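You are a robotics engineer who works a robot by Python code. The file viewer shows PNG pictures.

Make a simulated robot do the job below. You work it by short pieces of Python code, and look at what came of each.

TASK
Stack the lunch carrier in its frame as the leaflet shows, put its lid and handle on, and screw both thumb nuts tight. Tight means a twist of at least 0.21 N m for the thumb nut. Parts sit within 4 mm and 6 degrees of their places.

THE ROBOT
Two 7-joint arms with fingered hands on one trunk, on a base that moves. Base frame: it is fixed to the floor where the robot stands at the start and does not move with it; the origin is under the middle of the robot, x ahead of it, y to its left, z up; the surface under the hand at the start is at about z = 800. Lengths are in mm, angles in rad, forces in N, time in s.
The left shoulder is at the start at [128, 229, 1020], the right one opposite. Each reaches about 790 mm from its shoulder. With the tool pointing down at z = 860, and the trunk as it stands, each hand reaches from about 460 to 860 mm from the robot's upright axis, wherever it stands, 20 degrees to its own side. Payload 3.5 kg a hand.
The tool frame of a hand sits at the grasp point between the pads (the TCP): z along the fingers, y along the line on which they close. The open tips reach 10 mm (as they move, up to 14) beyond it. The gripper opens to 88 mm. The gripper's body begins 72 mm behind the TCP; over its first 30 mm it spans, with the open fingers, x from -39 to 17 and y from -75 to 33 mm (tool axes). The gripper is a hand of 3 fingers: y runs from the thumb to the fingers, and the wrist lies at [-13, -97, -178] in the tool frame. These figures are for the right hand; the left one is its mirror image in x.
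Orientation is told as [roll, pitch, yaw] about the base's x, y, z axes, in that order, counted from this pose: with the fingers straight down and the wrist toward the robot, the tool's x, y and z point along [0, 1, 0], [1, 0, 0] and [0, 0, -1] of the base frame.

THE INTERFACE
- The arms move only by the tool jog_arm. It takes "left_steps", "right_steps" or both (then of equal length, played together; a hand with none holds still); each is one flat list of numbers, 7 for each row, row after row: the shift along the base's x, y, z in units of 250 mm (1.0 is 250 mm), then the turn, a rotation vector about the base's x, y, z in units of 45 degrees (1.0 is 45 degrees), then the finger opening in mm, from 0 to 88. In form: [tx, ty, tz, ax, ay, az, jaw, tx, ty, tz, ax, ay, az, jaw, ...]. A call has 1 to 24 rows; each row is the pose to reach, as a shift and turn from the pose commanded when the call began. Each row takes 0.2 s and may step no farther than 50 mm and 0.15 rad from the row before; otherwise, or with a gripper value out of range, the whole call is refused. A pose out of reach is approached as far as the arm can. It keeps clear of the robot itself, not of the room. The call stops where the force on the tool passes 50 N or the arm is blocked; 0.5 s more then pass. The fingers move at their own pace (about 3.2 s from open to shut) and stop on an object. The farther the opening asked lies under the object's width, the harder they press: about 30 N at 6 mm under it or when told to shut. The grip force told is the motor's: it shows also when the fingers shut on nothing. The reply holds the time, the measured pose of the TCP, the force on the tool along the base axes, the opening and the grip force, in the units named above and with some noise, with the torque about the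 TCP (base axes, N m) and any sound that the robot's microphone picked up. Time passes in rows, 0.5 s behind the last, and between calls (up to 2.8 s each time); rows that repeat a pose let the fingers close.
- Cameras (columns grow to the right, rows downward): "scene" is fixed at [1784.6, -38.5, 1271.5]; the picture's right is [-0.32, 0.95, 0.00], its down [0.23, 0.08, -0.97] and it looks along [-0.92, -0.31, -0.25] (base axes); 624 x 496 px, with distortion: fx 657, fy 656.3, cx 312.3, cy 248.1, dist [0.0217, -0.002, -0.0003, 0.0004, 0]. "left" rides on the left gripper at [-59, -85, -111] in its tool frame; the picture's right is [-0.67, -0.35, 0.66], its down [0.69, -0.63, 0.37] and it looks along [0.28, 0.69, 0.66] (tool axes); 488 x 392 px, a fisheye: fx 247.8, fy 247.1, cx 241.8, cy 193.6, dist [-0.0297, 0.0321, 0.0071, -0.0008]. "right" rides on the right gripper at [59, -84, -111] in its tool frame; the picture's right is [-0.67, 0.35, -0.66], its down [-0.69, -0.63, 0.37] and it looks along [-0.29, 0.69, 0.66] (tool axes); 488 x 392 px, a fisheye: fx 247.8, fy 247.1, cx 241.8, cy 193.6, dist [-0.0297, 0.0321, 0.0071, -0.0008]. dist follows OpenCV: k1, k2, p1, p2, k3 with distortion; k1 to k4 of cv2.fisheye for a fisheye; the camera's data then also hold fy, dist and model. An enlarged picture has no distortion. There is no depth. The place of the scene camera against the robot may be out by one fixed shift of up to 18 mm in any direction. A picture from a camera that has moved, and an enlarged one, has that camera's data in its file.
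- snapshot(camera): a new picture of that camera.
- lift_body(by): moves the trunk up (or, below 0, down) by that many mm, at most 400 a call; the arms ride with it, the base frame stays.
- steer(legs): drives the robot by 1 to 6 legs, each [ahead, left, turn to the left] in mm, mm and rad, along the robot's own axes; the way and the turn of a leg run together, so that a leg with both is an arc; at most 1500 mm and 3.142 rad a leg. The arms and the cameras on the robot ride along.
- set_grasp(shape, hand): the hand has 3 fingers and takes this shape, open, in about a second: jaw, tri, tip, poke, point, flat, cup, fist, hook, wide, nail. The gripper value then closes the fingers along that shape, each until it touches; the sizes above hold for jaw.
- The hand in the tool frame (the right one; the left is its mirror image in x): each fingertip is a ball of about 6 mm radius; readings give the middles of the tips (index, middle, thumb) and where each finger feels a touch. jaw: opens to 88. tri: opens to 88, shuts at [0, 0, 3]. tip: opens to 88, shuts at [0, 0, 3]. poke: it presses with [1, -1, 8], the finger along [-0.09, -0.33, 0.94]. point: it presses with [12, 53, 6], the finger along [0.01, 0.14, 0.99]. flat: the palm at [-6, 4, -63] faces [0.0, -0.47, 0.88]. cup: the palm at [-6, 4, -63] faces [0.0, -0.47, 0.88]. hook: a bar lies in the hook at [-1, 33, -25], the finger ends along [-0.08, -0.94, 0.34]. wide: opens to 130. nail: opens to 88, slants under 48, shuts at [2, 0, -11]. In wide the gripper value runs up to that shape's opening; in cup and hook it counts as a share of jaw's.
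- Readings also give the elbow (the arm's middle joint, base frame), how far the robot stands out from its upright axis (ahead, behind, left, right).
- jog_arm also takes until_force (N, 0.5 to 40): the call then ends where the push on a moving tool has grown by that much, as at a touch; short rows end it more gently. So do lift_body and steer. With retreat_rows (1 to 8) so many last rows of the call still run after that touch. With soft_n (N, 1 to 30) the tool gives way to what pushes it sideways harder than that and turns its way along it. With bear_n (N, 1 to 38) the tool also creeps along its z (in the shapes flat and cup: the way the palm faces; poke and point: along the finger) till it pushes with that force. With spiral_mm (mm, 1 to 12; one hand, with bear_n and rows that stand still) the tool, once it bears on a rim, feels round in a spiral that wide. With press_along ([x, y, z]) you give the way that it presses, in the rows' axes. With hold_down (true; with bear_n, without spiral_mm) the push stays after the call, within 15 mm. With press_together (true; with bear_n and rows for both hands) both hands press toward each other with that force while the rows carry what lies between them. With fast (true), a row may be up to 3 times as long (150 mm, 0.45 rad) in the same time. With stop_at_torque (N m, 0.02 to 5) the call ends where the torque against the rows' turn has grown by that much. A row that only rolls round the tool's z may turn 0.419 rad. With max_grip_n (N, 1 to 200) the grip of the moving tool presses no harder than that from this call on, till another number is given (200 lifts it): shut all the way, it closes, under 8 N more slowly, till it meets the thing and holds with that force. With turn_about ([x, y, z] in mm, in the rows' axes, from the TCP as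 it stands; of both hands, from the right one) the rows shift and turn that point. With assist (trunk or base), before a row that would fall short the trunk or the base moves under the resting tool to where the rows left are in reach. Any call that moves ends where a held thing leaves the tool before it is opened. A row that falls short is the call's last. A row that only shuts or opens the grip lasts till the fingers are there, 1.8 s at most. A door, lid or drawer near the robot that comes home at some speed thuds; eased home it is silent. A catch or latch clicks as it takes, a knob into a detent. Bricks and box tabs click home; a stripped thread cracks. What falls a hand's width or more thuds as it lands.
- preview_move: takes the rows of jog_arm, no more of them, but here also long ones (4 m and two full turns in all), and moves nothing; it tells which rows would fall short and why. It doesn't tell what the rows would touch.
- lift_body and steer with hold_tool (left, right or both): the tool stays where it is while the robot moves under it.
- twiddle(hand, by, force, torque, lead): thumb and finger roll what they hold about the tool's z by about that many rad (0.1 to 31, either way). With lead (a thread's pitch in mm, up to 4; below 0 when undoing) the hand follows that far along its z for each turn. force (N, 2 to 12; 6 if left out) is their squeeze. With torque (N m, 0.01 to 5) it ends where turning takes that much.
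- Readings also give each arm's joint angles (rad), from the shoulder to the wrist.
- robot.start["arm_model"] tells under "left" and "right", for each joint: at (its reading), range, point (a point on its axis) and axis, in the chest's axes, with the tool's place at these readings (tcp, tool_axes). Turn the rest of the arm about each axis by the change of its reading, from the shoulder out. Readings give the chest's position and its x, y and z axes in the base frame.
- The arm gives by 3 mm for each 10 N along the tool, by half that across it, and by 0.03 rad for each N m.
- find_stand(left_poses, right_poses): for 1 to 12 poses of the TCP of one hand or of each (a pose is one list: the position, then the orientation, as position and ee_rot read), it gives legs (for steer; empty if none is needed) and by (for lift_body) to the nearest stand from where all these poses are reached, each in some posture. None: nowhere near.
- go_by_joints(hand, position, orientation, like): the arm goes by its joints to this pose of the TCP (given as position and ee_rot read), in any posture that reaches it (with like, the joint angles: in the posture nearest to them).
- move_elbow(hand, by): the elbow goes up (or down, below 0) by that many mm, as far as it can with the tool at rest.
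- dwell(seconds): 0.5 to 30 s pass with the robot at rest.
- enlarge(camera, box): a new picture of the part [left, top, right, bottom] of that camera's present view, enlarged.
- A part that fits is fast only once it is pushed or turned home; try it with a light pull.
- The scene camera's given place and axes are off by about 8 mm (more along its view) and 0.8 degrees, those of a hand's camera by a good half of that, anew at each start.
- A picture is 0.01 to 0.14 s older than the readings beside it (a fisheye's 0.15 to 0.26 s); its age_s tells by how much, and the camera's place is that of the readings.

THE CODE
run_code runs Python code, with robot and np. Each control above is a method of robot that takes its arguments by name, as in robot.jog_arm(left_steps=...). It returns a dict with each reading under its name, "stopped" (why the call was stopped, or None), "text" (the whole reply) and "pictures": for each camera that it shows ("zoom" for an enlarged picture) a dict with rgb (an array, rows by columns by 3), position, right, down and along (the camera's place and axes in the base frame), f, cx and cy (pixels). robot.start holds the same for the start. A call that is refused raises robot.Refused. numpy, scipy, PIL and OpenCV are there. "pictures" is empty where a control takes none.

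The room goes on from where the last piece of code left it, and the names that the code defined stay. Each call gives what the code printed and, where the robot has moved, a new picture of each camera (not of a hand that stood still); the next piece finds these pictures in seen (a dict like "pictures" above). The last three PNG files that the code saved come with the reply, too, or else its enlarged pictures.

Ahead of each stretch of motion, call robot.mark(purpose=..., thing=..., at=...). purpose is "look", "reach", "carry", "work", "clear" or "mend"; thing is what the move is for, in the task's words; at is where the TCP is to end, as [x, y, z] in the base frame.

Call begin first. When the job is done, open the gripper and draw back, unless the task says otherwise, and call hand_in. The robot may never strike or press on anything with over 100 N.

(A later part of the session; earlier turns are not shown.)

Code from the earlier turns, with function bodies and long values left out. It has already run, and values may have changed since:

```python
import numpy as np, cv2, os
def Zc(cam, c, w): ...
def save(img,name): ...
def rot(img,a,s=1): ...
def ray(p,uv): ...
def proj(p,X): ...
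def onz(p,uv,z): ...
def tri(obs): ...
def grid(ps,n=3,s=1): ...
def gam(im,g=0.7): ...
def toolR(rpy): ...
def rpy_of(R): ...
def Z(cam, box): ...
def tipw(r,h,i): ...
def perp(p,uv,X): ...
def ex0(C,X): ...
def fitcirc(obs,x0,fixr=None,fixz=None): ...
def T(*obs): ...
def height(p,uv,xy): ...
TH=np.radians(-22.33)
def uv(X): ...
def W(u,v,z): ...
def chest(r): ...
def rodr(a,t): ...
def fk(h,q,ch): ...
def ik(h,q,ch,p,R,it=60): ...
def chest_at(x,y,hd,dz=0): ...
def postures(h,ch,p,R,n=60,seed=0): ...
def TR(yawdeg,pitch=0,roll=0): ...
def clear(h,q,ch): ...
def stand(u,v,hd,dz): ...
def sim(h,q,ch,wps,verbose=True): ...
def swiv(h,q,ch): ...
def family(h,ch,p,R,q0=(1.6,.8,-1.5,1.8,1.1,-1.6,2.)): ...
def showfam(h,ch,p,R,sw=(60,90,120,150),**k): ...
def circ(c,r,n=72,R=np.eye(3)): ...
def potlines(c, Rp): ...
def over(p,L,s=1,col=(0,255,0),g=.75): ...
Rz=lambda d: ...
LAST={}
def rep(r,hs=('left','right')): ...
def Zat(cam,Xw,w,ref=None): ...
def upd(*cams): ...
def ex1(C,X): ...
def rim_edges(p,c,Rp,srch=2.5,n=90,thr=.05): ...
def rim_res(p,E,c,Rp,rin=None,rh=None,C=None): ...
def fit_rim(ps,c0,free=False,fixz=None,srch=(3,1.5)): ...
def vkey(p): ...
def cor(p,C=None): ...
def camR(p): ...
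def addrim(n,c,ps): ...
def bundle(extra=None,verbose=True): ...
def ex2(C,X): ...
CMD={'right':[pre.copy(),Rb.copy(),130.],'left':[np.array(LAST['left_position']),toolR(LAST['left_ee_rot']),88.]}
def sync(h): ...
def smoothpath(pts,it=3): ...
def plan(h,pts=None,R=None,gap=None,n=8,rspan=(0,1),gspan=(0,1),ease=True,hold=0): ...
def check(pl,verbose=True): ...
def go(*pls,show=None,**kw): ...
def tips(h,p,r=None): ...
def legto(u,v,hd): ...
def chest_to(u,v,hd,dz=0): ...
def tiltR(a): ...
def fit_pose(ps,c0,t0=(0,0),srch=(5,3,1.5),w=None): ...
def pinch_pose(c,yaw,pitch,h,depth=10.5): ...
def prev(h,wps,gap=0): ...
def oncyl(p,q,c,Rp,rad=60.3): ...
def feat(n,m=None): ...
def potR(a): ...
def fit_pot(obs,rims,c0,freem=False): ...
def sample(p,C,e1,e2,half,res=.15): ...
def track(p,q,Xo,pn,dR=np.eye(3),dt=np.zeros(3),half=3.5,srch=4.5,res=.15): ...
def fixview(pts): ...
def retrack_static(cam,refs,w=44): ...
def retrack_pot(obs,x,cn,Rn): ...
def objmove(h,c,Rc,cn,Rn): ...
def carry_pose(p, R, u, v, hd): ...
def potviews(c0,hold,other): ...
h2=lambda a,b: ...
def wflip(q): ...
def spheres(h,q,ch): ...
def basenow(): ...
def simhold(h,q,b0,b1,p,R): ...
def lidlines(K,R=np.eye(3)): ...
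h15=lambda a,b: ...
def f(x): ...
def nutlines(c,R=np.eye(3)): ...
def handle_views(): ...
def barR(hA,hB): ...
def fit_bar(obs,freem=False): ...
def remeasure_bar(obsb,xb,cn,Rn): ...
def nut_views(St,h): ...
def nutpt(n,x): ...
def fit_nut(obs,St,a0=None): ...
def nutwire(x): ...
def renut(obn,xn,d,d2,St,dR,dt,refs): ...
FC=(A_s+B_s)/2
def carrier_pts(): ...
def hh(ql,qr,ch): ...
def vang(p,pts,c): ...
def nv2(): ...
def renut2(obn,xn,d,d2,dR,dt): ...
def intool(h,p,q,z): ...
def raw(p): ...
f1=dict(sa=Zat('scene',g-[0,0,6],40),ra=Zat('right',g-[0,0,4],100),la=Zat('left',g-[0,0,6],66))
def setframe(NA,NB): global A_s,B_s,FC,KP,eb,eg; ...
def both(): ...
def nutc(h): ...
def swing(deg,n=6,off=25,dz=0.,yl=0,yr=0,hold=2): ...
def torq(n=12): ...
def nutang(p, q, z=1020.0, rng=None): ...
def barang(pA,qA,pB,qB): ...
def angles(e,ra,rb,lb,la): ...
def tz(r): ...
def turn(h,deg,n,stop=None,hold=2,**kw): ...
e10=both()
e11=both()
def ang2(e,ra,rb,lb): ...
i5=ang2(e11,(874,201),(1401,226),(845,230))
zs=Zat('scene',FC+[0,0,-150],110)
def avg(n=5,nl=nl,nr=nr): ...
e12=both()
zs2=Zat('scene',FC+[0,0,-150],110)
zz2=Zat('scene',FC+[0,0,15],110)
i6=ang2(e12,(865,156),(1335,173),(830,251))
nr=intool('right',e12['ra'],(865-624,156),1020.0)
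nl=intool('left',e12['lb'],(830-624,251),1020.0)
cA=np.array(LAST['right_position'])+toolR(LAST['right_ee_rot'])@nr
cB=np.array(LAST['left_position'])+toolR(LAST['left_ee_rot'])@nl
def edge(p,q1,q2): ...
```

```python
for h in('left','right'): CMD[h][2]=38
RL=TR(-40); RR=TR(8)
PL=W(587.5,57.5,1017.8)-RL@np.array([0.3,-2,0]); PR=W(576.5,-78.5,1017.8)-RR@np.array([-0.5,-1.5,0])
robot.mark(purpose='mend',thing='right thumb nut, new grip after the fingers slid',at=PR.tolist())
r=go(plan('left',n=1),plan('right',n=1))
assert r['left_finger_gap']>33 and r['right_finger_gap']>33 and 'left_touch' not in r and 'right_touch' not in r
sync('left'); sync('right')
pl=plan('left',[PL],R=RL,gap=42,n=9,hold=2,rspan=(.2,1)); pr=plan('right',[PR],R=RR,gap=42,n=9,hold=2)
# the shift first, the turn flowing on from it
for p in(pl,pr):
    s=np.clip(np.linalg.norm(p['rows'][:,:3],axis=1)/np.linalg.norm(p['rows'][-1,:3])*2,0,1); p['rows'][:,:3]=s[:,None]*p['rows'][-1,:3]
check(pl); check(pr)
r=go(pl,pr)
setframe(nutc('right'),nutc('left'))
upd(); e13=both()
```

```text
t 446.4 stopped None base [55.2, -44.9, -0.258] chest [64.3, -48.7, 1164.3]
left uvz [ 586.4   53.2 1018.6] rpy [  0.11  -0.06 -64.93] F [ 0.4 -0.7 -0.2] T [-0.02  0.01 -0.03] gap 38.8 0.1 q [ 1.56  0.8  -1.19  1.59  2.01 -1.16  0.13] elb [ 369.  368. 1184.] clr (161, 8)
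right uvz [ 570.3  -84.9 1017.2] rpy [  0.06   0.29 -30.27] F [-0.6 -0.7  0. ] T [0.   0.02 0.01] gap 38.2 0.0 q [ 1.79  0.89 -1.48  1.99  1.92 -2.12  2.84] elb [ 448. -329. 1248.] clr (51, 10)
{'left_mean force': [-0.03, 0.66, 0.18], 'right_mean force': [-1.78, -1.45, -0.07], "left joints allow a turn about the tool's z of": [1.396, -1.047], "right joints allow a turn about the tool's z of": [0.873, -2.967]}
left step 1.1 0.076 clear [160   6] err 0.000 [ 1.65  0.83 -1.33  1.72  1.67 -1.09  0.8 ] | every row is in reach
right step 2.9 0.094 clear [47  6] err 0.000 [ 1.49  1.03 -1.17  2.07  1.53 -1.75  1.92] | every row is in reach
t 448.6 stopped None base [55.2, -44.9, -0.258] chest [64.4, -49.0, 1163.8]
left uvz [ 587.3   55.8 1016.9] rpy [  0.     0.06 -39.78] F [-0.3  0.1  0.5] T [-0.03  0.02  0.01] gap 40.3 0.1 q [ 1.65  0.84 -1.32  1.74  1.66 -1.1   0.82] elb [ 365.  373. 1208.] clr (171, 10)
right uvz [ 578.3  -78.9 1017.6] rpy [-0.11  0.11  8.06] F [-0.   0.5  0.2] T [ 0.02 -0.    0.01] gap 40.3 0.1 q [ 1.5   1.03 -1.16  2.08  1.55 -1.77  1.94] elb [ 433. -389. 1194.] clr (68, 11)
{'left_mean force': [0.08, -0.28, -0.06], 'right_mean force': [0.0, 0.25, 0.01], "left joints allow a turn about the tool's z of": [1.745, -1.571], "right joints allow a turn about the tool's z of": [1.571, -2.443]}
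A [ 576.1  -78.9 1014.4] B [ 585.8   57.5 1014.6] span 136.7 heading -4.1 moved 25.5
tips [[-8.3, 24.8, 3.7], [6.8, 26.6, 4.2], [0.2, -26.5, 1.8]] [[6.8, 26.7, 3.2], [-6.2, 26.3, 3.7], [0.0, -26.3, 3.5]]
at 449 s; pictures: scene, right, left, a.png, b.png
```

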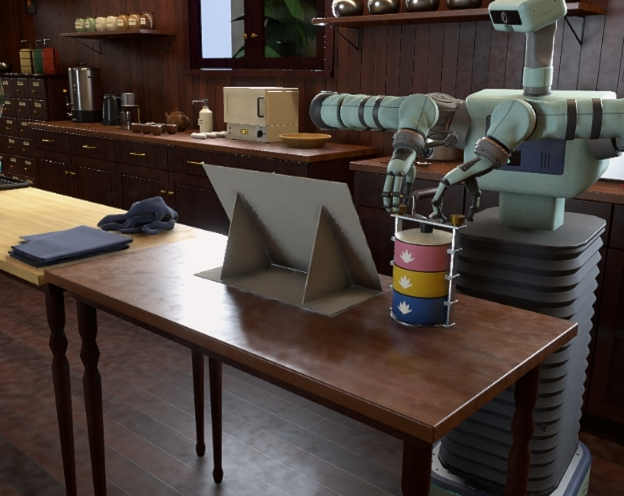

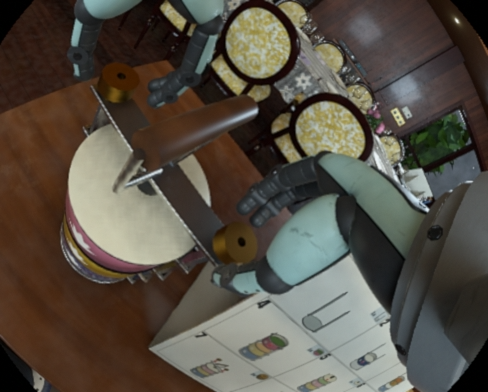

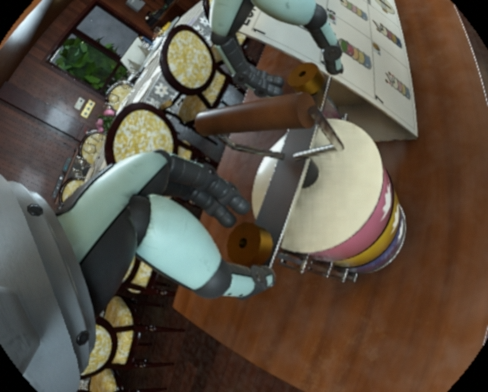

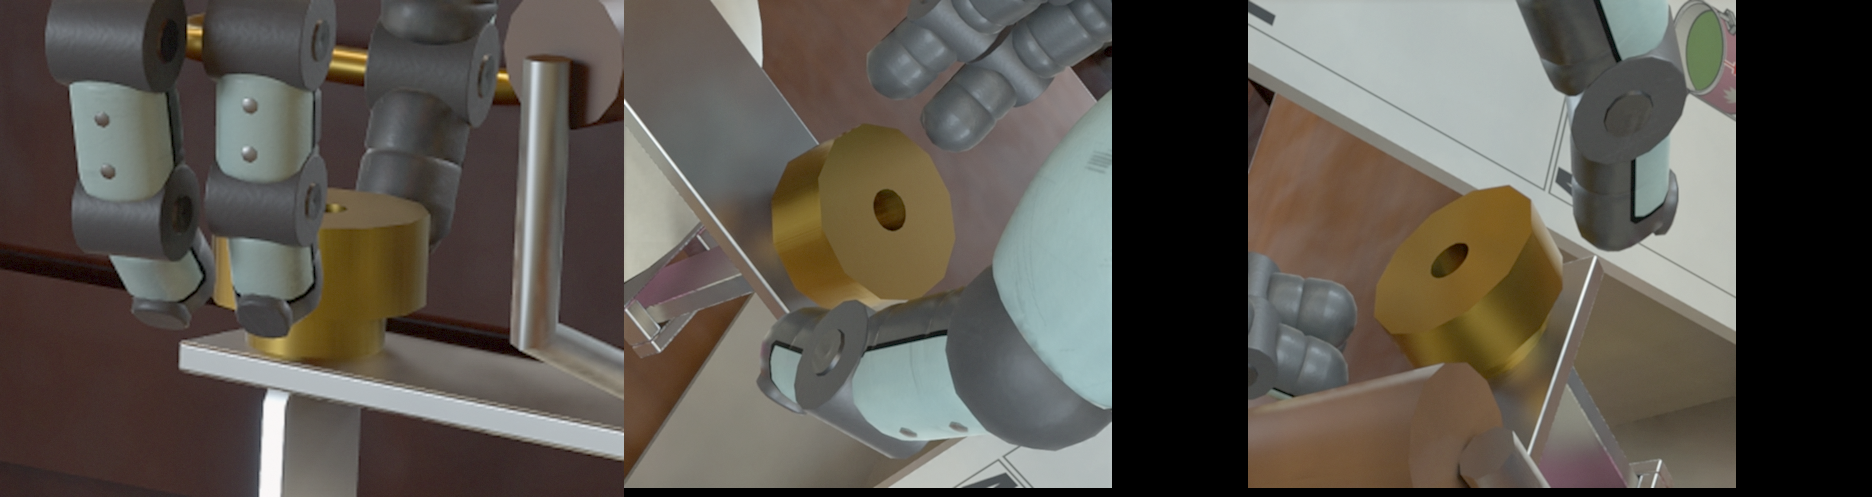

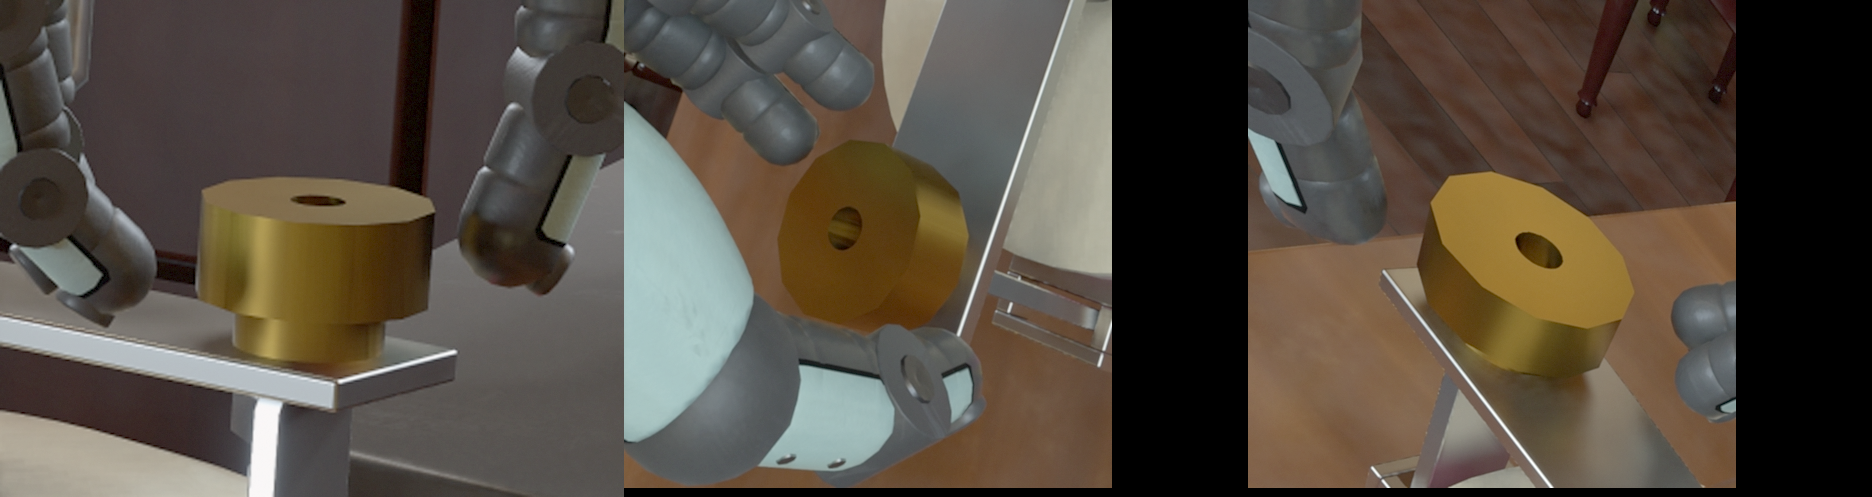

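```python
i7=angles(e13,(890,210),(1539,250),(845,228),(1449,260))
nr=intool('right',e13['ra'],(890-624,210),1020.0); nl=intool('left',e13['lb'],(845-624,228),1020.0); print(nr,nl)
dR_=CMD['right'][1]@np.array([nr[0]+0.8,nr[1]+1.8,0]); dL_=CMD['left'][1]@np.array([nl[0]+1.0,nl[1]+2.3,0]); print(uv(dR_),uv(dL_))
robot.mark(purpose='work',thing='both thumb nuts, prove the twist',at=(CMD['right'][0]+dR_).tolist())
r=go(plan('left',[CMD['left'][0]+dL_*.7],gap=0,n=1,hold=8),plan('right',[CMD['right'][0]+dR_*.7],gap=0,n=1,hold=8),max_grip_n=22); print(tz(r))
upd(); e14=both()
```

```text
bar -4.1 -4.0 {'ra': 2.1, 'la': 1.6, 'lb': 22.3, 'rb': 22.0}
[-0.9 -2.6 -2.5] [-0.3 -3.9 -2.6]
[-0.778 -0.21   0.   ] [-0.776  1.565  0.   ]
t 450.5 stopped None base [55.1, -44.9, -0.258] chest [64.2, -49.1, 1163.8]
left uvz [ 586.4   57.  1016.8] rpy [  0.     0.06 -39.89] F [-0.9 -1.1  0.2] T [-0.03  0.01 -0.01] gap 18.7 15.6 q [ 1.65  0.85 -1.32  1.75  1.66 -1.1   0.82] elb [ 364.  372. 1208.] clr (172, 9)
right uvz [ 576.4  -77.9 1019.6] rpy [-0.11  0.11  8.06] F [-0.   0.9 -0.7] T [-0.01 -0.01  0.09] gap 18.8 22.0 q [ 1.5   1.03 -1.16  2.09  1.56 -1.77  1.94] elb [ 433. -389. 1194.] clr (69, 10)
{'left_mean force': [-0.61, -0.47, 0.17], 'left_touch': [[-6.4, 12.3, 3.5], [6.7, 12.1, 3.2], [0.6, -14.0, 1.6]], 'right_mean force': [0.44, 0.28, 0.08], 'right_touch': [[4.7, 11.9, 3.6], [-6.0, 11.9, 4.3], [-0.1, -13.1, 1.3]], "left joints allow a turn about the tool's z of": [1.745, -1.571], "right joints allow a turn about the tool's z of": [1.571, -2.443]}
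{'left': -0.013, 'right': 0.092}
tips [[-6.7, 15.0, 2.8], [8.0, 15.6, 2.1], [0.6, -17.8, 2.2]] [[7.1, 14.2, 3.1], [-7.6, 14.5, 2.6], [-0.5, -17.4, 1.7]]
at 451 s; pictures: scene, right, left, a.png, b.png
```

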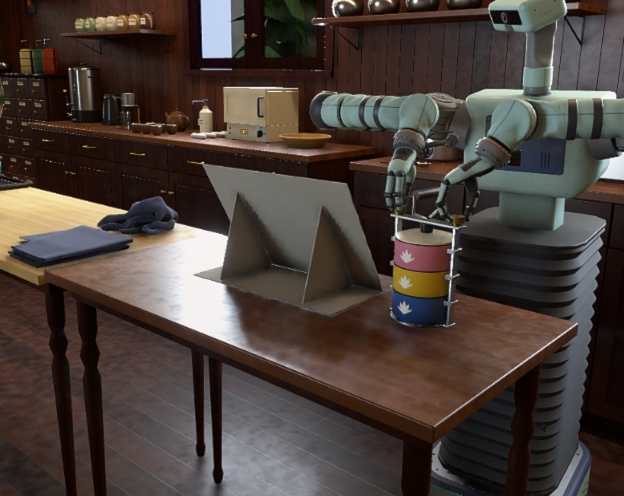

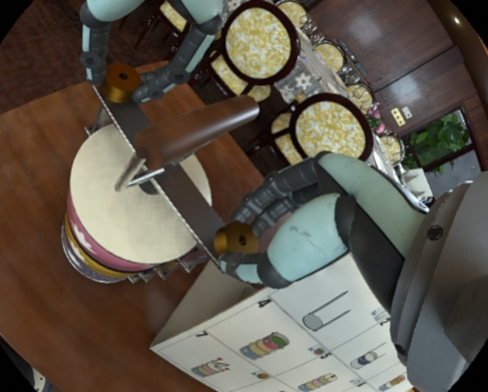

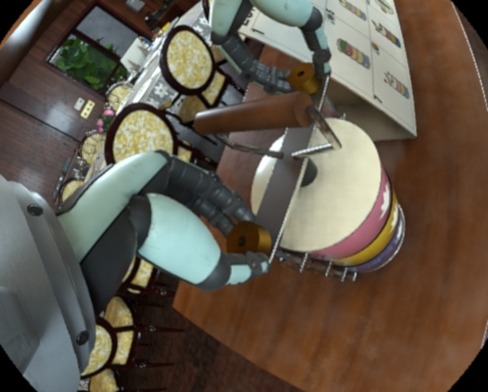

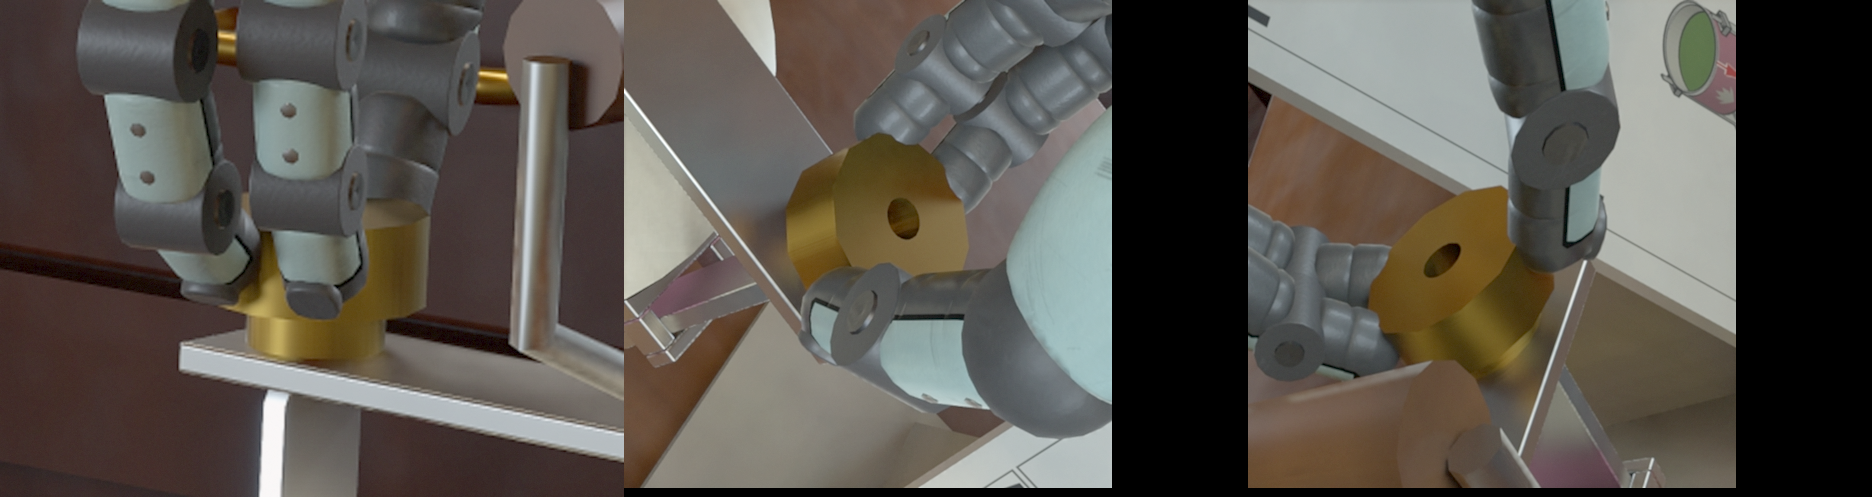

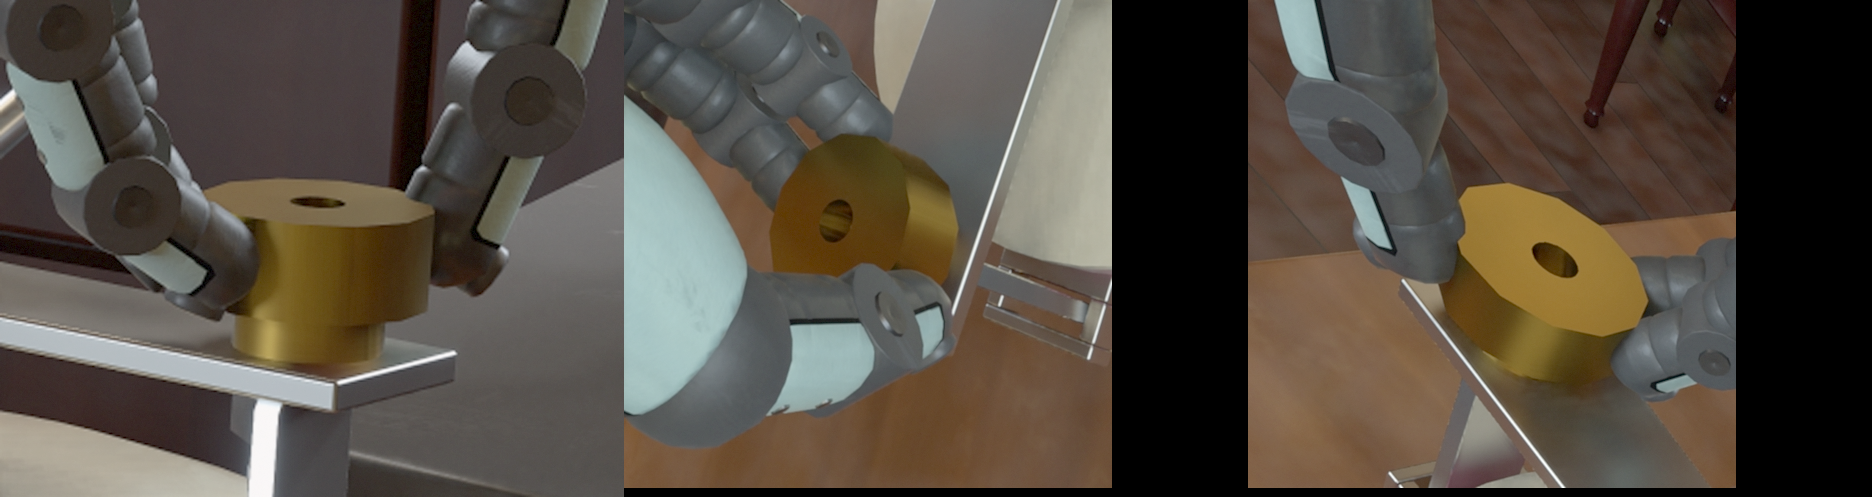

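```python
pr=turn('right',-26,7,hold=1)
pr['rows'][:,2]-=np.minimum(1,np.arange(1,9)/5)*1.0/250; pr['end'][0][2]-=1
robot.mark(purpose='work',thing='right thumb nut, tighten',at=pr['end'][0].tolist())
r=go(pr,stop_at_torque=0.32,show=('left','right')); print(tz(r))
upd(); e15=both()
```

```text
t 453.4 stopped None base [55.2, -44.9, -0.258] chest [64.3, -49.3, 1163.1]
left uvz [ 586.8   55.6 1017.2] rpy [  0.11   0.06 -39.78] F [ 0.8 -1.9 -0.5] T [-0.02  0.02  0.01] gap 18.2 20.2 q [ 1.65  0.84 -1.32  1.74  1.66 -1.1   0.82] elb [ 364.  372. 1208.] clr (172, 9)
right uvz [ 576.2  -80.3 1018.1] rpy [  0.     0.11 -17.66] F [-1.5 -2.1  1.8] T [-0.03 -0.04  0.25] gap 16.7 22.3 q [ 1.69  0.93 -1.36  2.02  1.77 -2.05  2.57] elb [ 445. -348. 1225.] clr (54, 9)
{'left_touch': [[-6.7, 11.1, 3.1], [6.3, 12.0, 3.1], [2.8, -13.1, 2.1]], 'right_touch': [[6.5, 13.4, 2.4], [-5.3, 11.4, 4.6], [-1.4, -13.9, 1.6]], "right joints allow a turn about the tool's z of": [1.222, -2.793]}
{'left': 0.008, 'right': 0.244}
tips [[-6.9, 14.4, 2.9], [8.0, 15.6, 2.1], [1.3, -17.9, 3.7]] [[7.4, 15.1, 2.8], [-7.7, 13.3, 3.4], [-3.4, -16.5, 2.0]]
at 453 s; pictures: scene, right, a.png, b.png
```

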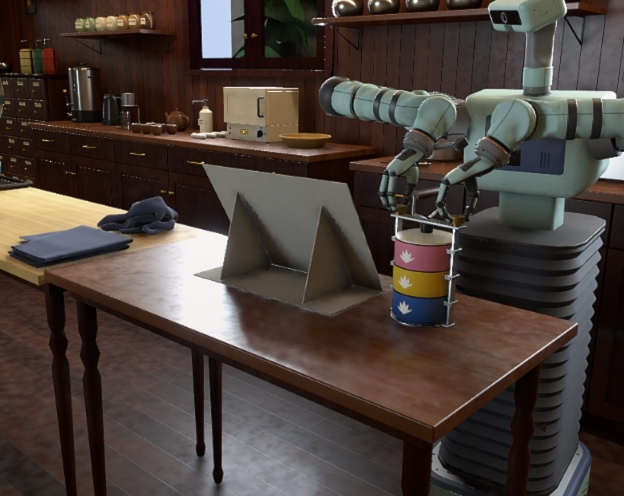

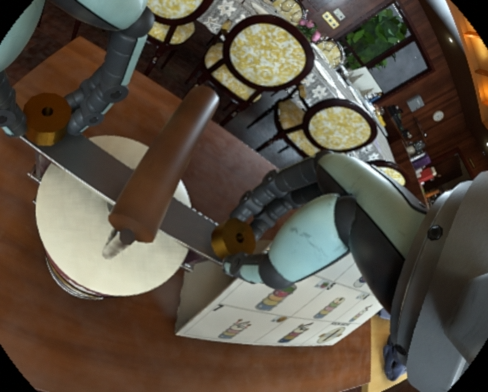

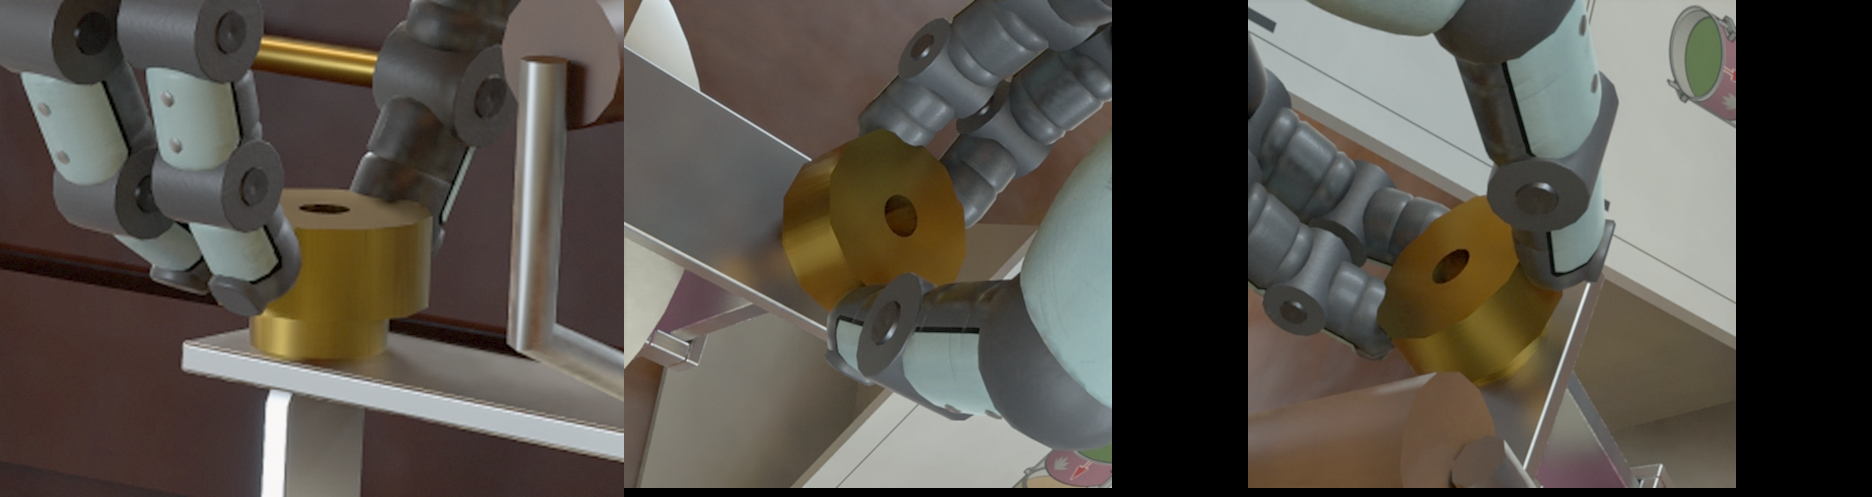

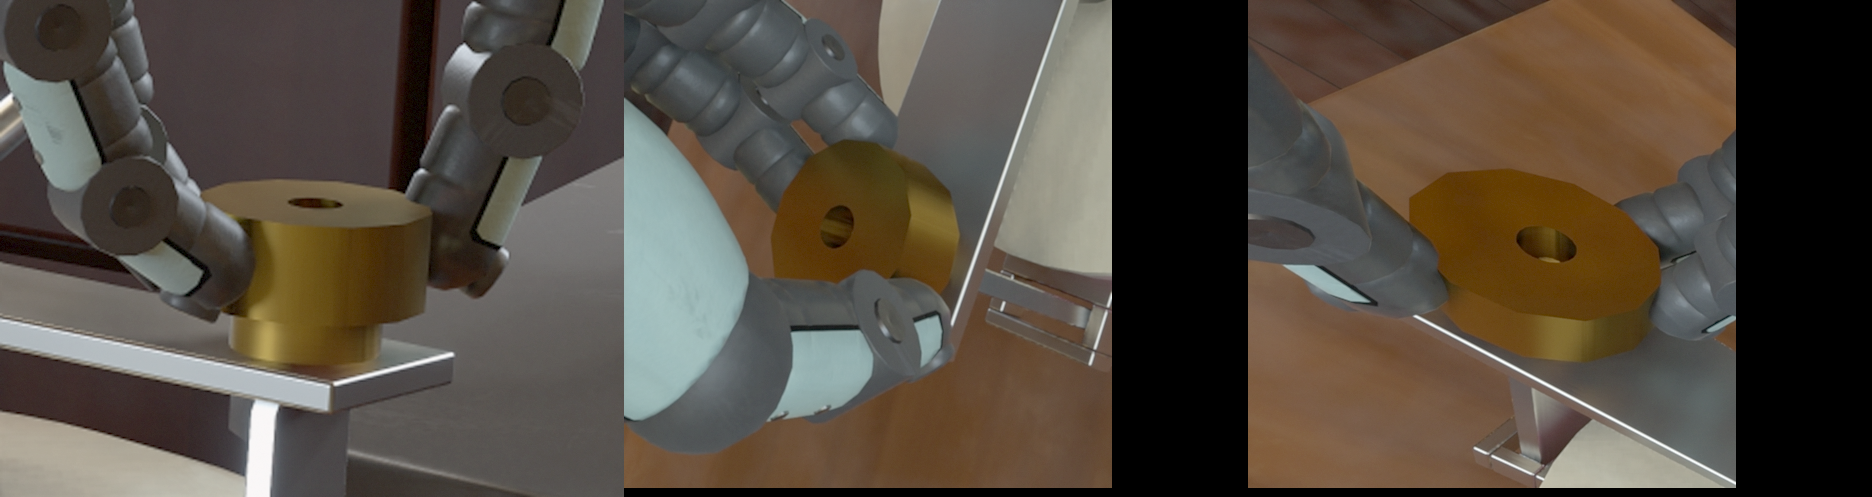

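```python
i8=angles(e15,(901,216),(1546,244),(837,227),(1451,266))
nr=intool('right',e15['ra'],(901-624,216),1020.0); nl=intool('left',e15['lb'],(837-624,227),1020.0); print(nr,nl)
save(grid(i7[:3]+i8[:3]),'a.png')
```

```text
bar -4.5 -4.5 {'ra': 1.0, 'la': 0.7, 'lb': 21.8, 'rb': 22.2}
[ 0.4  0.1 -1.2] [ 0.9 -1.9 -1.9]
at 453 s; pictures: a.png
```

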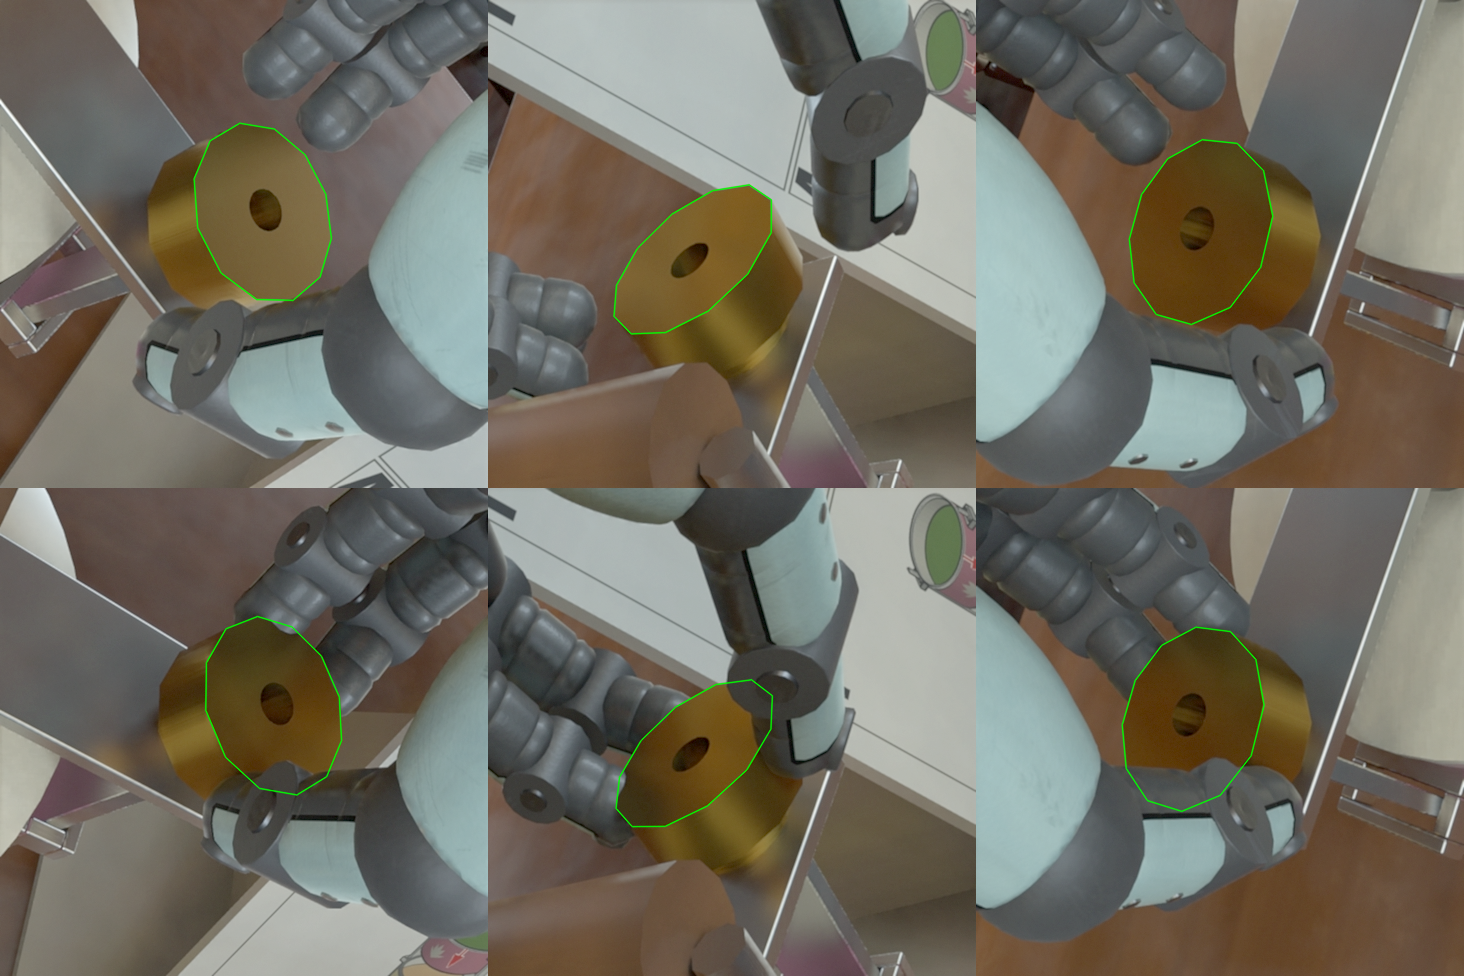

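```python
pr=turn('right',-13,4,hold=1)
q,e=ik('right',np.array(LAST['right_joint angles']),chest(LAST),pr['end'][0],pr['end'][1],100); c=hh(np.array(LAST['left_joint angles']),q,chest(LAST)); print(c,clear('right',q,chest(LAST)))
pl=turn('left',-12,4,hold=1)
ql,e=ik('left',np.array(LAST['left_joint angles']),chest(LAST),pl['end'][0],pl['end'][1],100); print(hh(ql,q,chest(LAST)))
print(hh(np.array(LAST['left_joint angles']),np.array(LAST['right_joint angles']),chest(LAST)))
if c[0]>=22:
    r=go(pr,stop_at_torque=0.16,max_grip_n=27,show=('left','right')); print(tz(r))
    upd(); e16=both()
```

```text
(22, array([ 558.,   95., 1129.]), array([ 530.,   17., 1134.])) (47, 6)
(32, array([ 570.,  100., 1127.]), array([ 530.,   17., 1134.]))
(31, array([ 478.,   69., 1137.]), array([ 505.,    4., 1138.]))
t 455.9 stopped None base [55.1, -44.9, -0.258] chest [64.6, -48.8, 1163.1]
left uvz [ 586.7   55.9 1017.3] rpy [  0.11   0.06 -39.78] F [ 0.  -1.6 -0.1] T [ 0.   -0.01  0.  ] gap 17.1 21.8 q [ 1.65  0.84 -1.32  1.74  1.66 -1.1   0.82] elb [ 364.  372. 1208.] clr (172, 8)
right uvz [ 576.   -80.3 1017.9] rpy [ -0.29  -0.11 -30.5 ] F [-3.2  0.3  0.9] T [-0.02  0.    0.19] gap 17.1 27.3 q [ 1.78  0.87 -1.46  1.96  1.93 -2.14  2.84] elb [ 447. -323. 1242.] clr (50, 9)
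{'left_touch': [[-6.0, 11.9, 3.0], [6.9, 13.2, 4.3], [1.7, -14.5, 2.0]], 'right_touch': [[4.9, 12.5, 2.7], [-4.7, 9.8, 5.2], [1.9, -14.9, 2.2]], "right joints allow a turn about the tool's z of": [0.873, -2.967]}
{'left': -0.002, 'right': 0.186}
tips [[-8.7, 14.6, 2.9], [7.8, 15.7, 4.1], [1.9, -16.7, 1.6]] [[4.3, 14.8, 2.8], [-6.9, 13.3, 3.0], [2.1, -18.4, 1.7]]
at 456 s; pictures: scene, right, a.png, b.png
```

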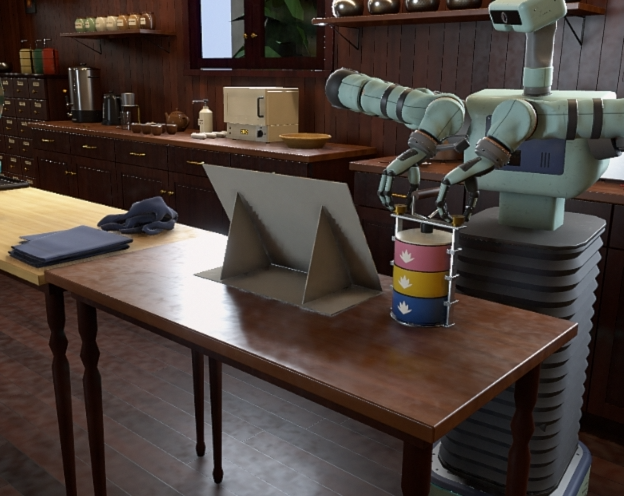

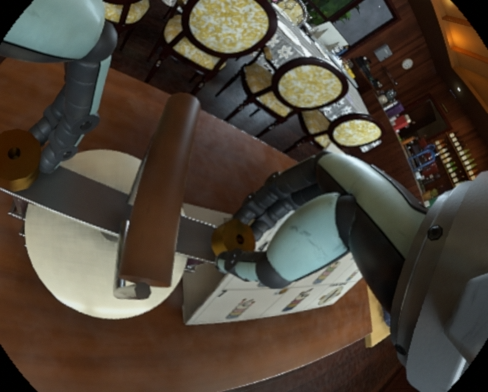

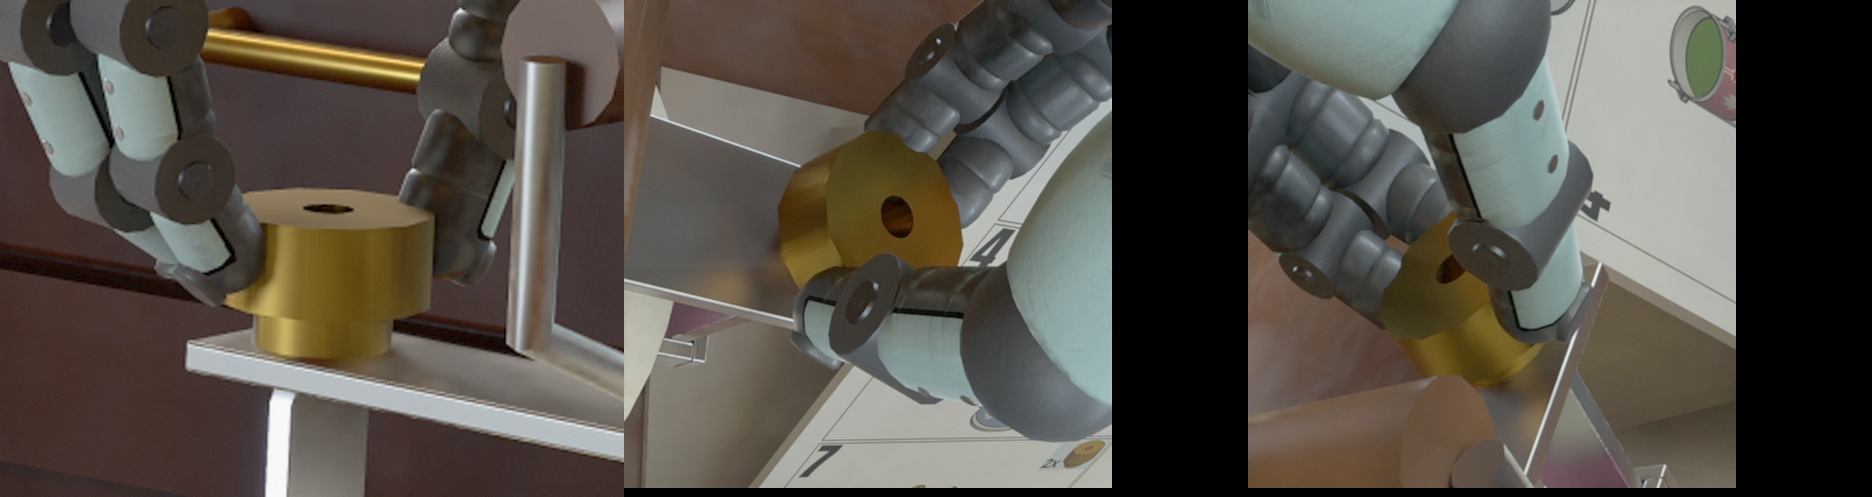

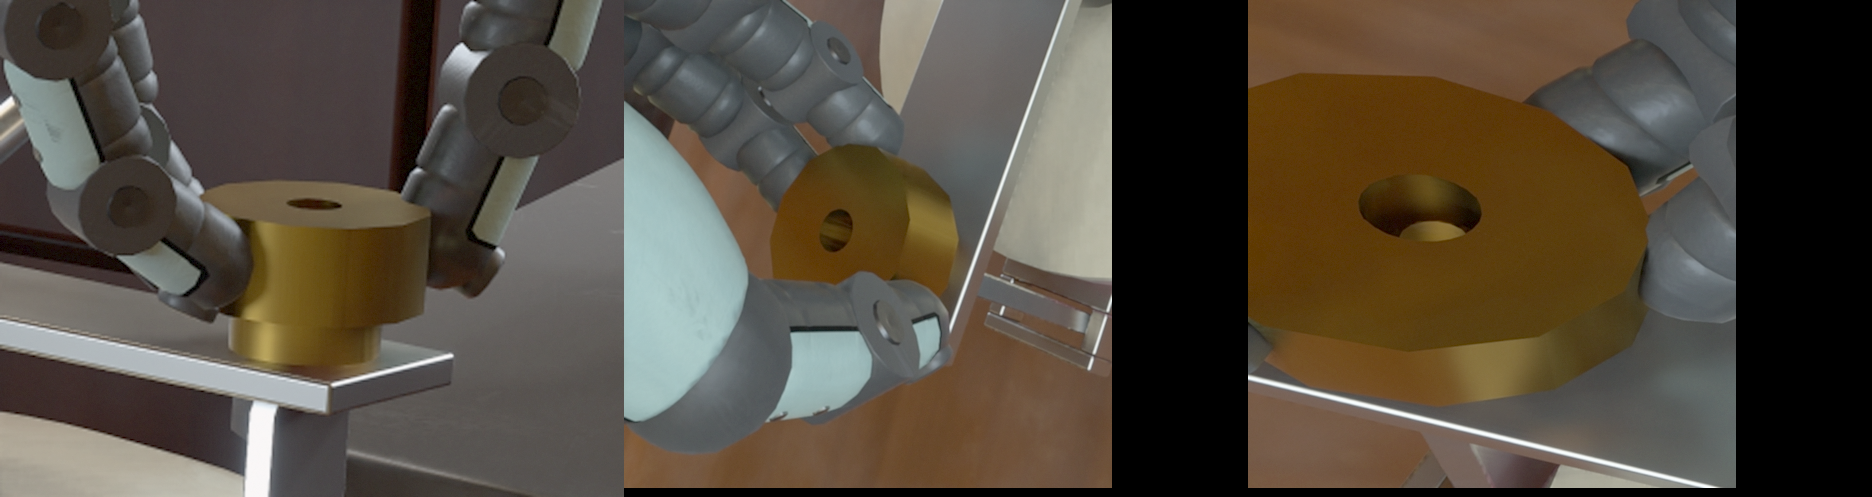

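```python
print([k for k in r if 'sound' in k or 'hear' in k], 'sound' in r['text'])
i9=ang2(e16,(897,217),(1420,208),(836,230))
print('bar edge',edge(e16['ra'],(26,115),(176,166)),'nut',nutang(e16['ra'],(273,217))[0])
print('before  ',edge(e15['ra'],(0,45),(184,160)),'nut',nutang(e15['ra'],(277,216))[0])
nr=intool('right',e16['ra'],(897-624,217),1020.0); nl=intool('left',e16['lb'],(836-624,230),1020.0); print(nr,nl)
save(grid(i9),'a.png')
```

```text
[] False
bar -5.1 {'ra': 25.2, 'lb': 23.2, 'rb': 22.7}
bar edge -5.435920599012945 nut 20.04991854169059
before   -5.685130797569087 nut 26.455873298954344
[ 1.2 -2.  -2.5] [ 0.9 -1.3 -1.9]
at 456 s; pictures: a.png
```

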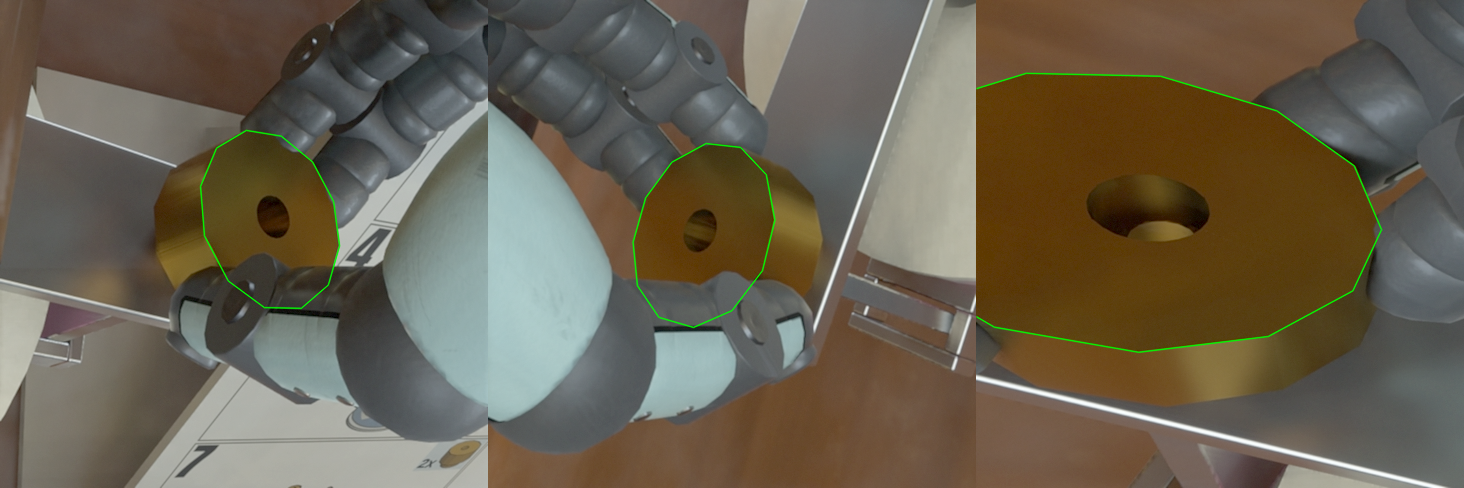

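```python
def topview(p,q,bar,half=16,res=.1):
    a,w=nutang(p,q); c=w[:-1].mean(0); b=np.radians(bar)+TH
    e1=np.array([np.cos(b),np.sin(b),0]); e2=np.array([np.sin(b),-np.cos(b),0])
    im=sample(p,c,e1,e2,half,res); L=np.log(im[...,0]+im[...,1]+5)
    hp=cv2.GaussianBlur(L,(0,0),2.5)-cv2.GaussianBlur(L,(0,0),12)
    return im,hp
tv=[topview(e13['ra'],(266,210),-4.1),topview(e14['ra'],(279,218),-4.1),topview(e15['ra'],(277,216),-4.5),topview(e16['ra'],(273,217),-5.1),topview(e13['la'],(201,260),-4.1),topview(f1['ra'],(281,217),-28.5)]
row1=np.hstack([gam(np.clip(t[0],0,255).astype(np.uint8),.6) for t in tv]); row2=np.hstack([np.repeat(np.clip(128+t[1]*5000,0,255).astype(np.uint8)[...,None],3,2) for t in tv])
save(np.vstack([row1,row2]),'a.png')
```

```text
at 456 s; pictures: a.png
```

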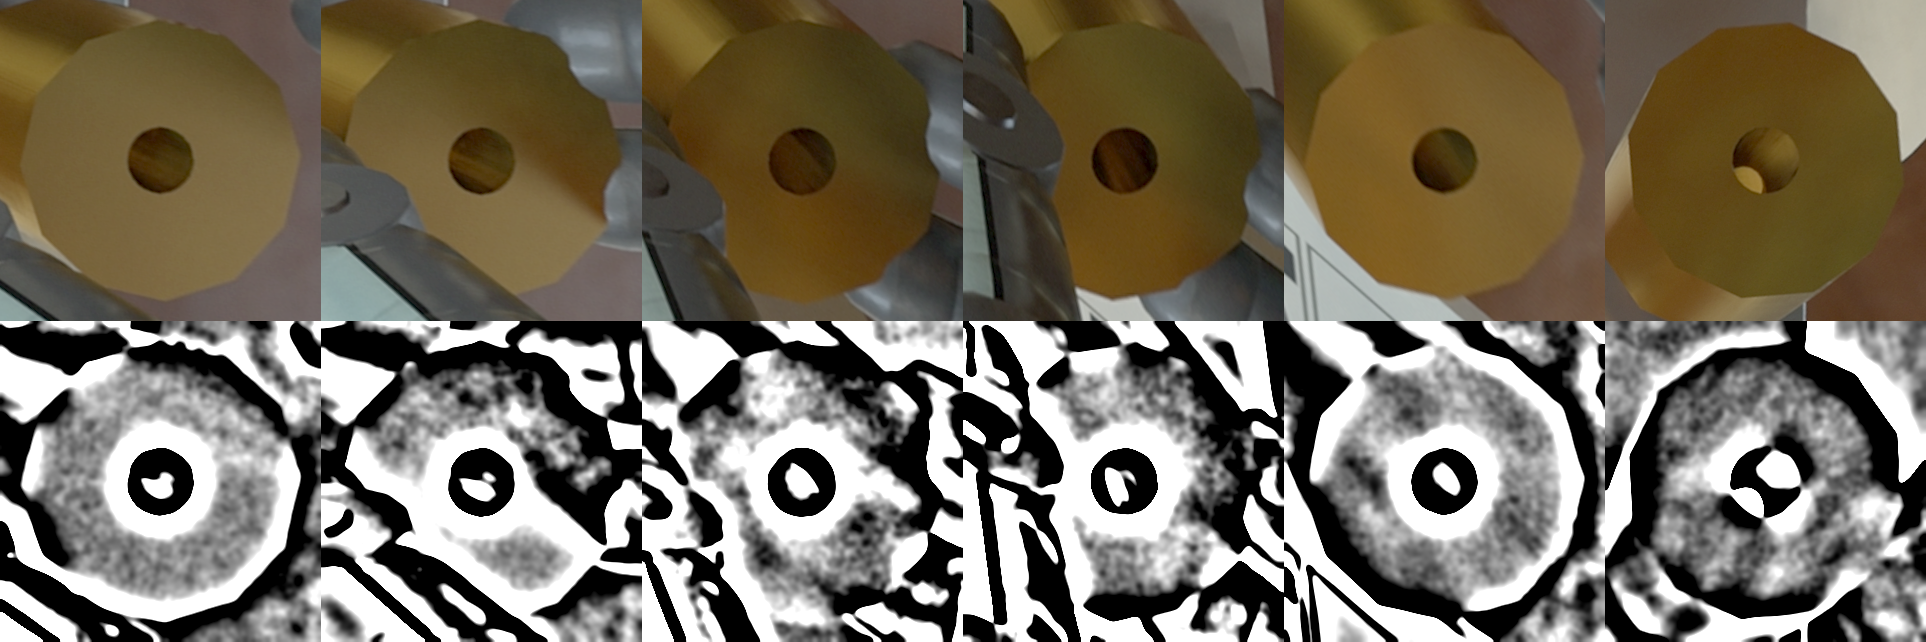

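```python
pl=turn('left',-27,7,hold=0)
robot.mark(purpose='work',thing='left thumb nut, tighten',at=pl['end'][0].tolist())
r=go(pl,stop_at_torque=0.35,max_grip_n=27,show=('left','right')); print(tz(r))
upd(); e17=both()
```

```text
t 457.8 stopped None base [55.2, -44.9, -0.258] chest [66.4, -48.5, 1162.6]
left uvz [ 588.4   57.8 1016.6] rpy [  0.17  -0.06 -66.36] F [5.5 2.2 0.2] T [-0.06 -0.08  0.32] gap 17.1 26.9 q [ 1.55  0.8  -1.18  1.58  2.03 -1.17  0.09] elb [ 368.  369. 1182.] clr (165, 6)
right uvz [ 575.6  -79.6 1017.9] rpy [ -0.23  -0.06 -30.67] F [-3.8 -0.6  2.2] T [-0.04  0.02  0.16] gap 17.0 27.6 q [ 1.78  0.87 -1.46  1.96  1.93 -2.15  2.84] elb [ 450. -323. 1243.] clr (50, 9)
{'left_touch': [[-6.9, 11.3, 3.7], [6.0, 12.6, 5.9], [-3.7, -13.0, 2.6]], 'right_touch': [[4.0, 11.2, 2.9], [-5.1, 9.7, 5.0], [1.1, -15.3, 1.6]], "left joints allow a turn about the tool's z of": [1.222, -1.047]}
{'left': 0.333, 'right': 0.154}
tips [[-7.2, 15.1, 2.8], [9.3, 13.9, 2.5], [-4.2, -16.2, 1.7]] [[4.3, 14.8, 2.8], [-6.9, 13.3, 3.0], [0.2, -17.5, 2.7]]
at 458 s; pictures: scene, left, a.png, b.png
```

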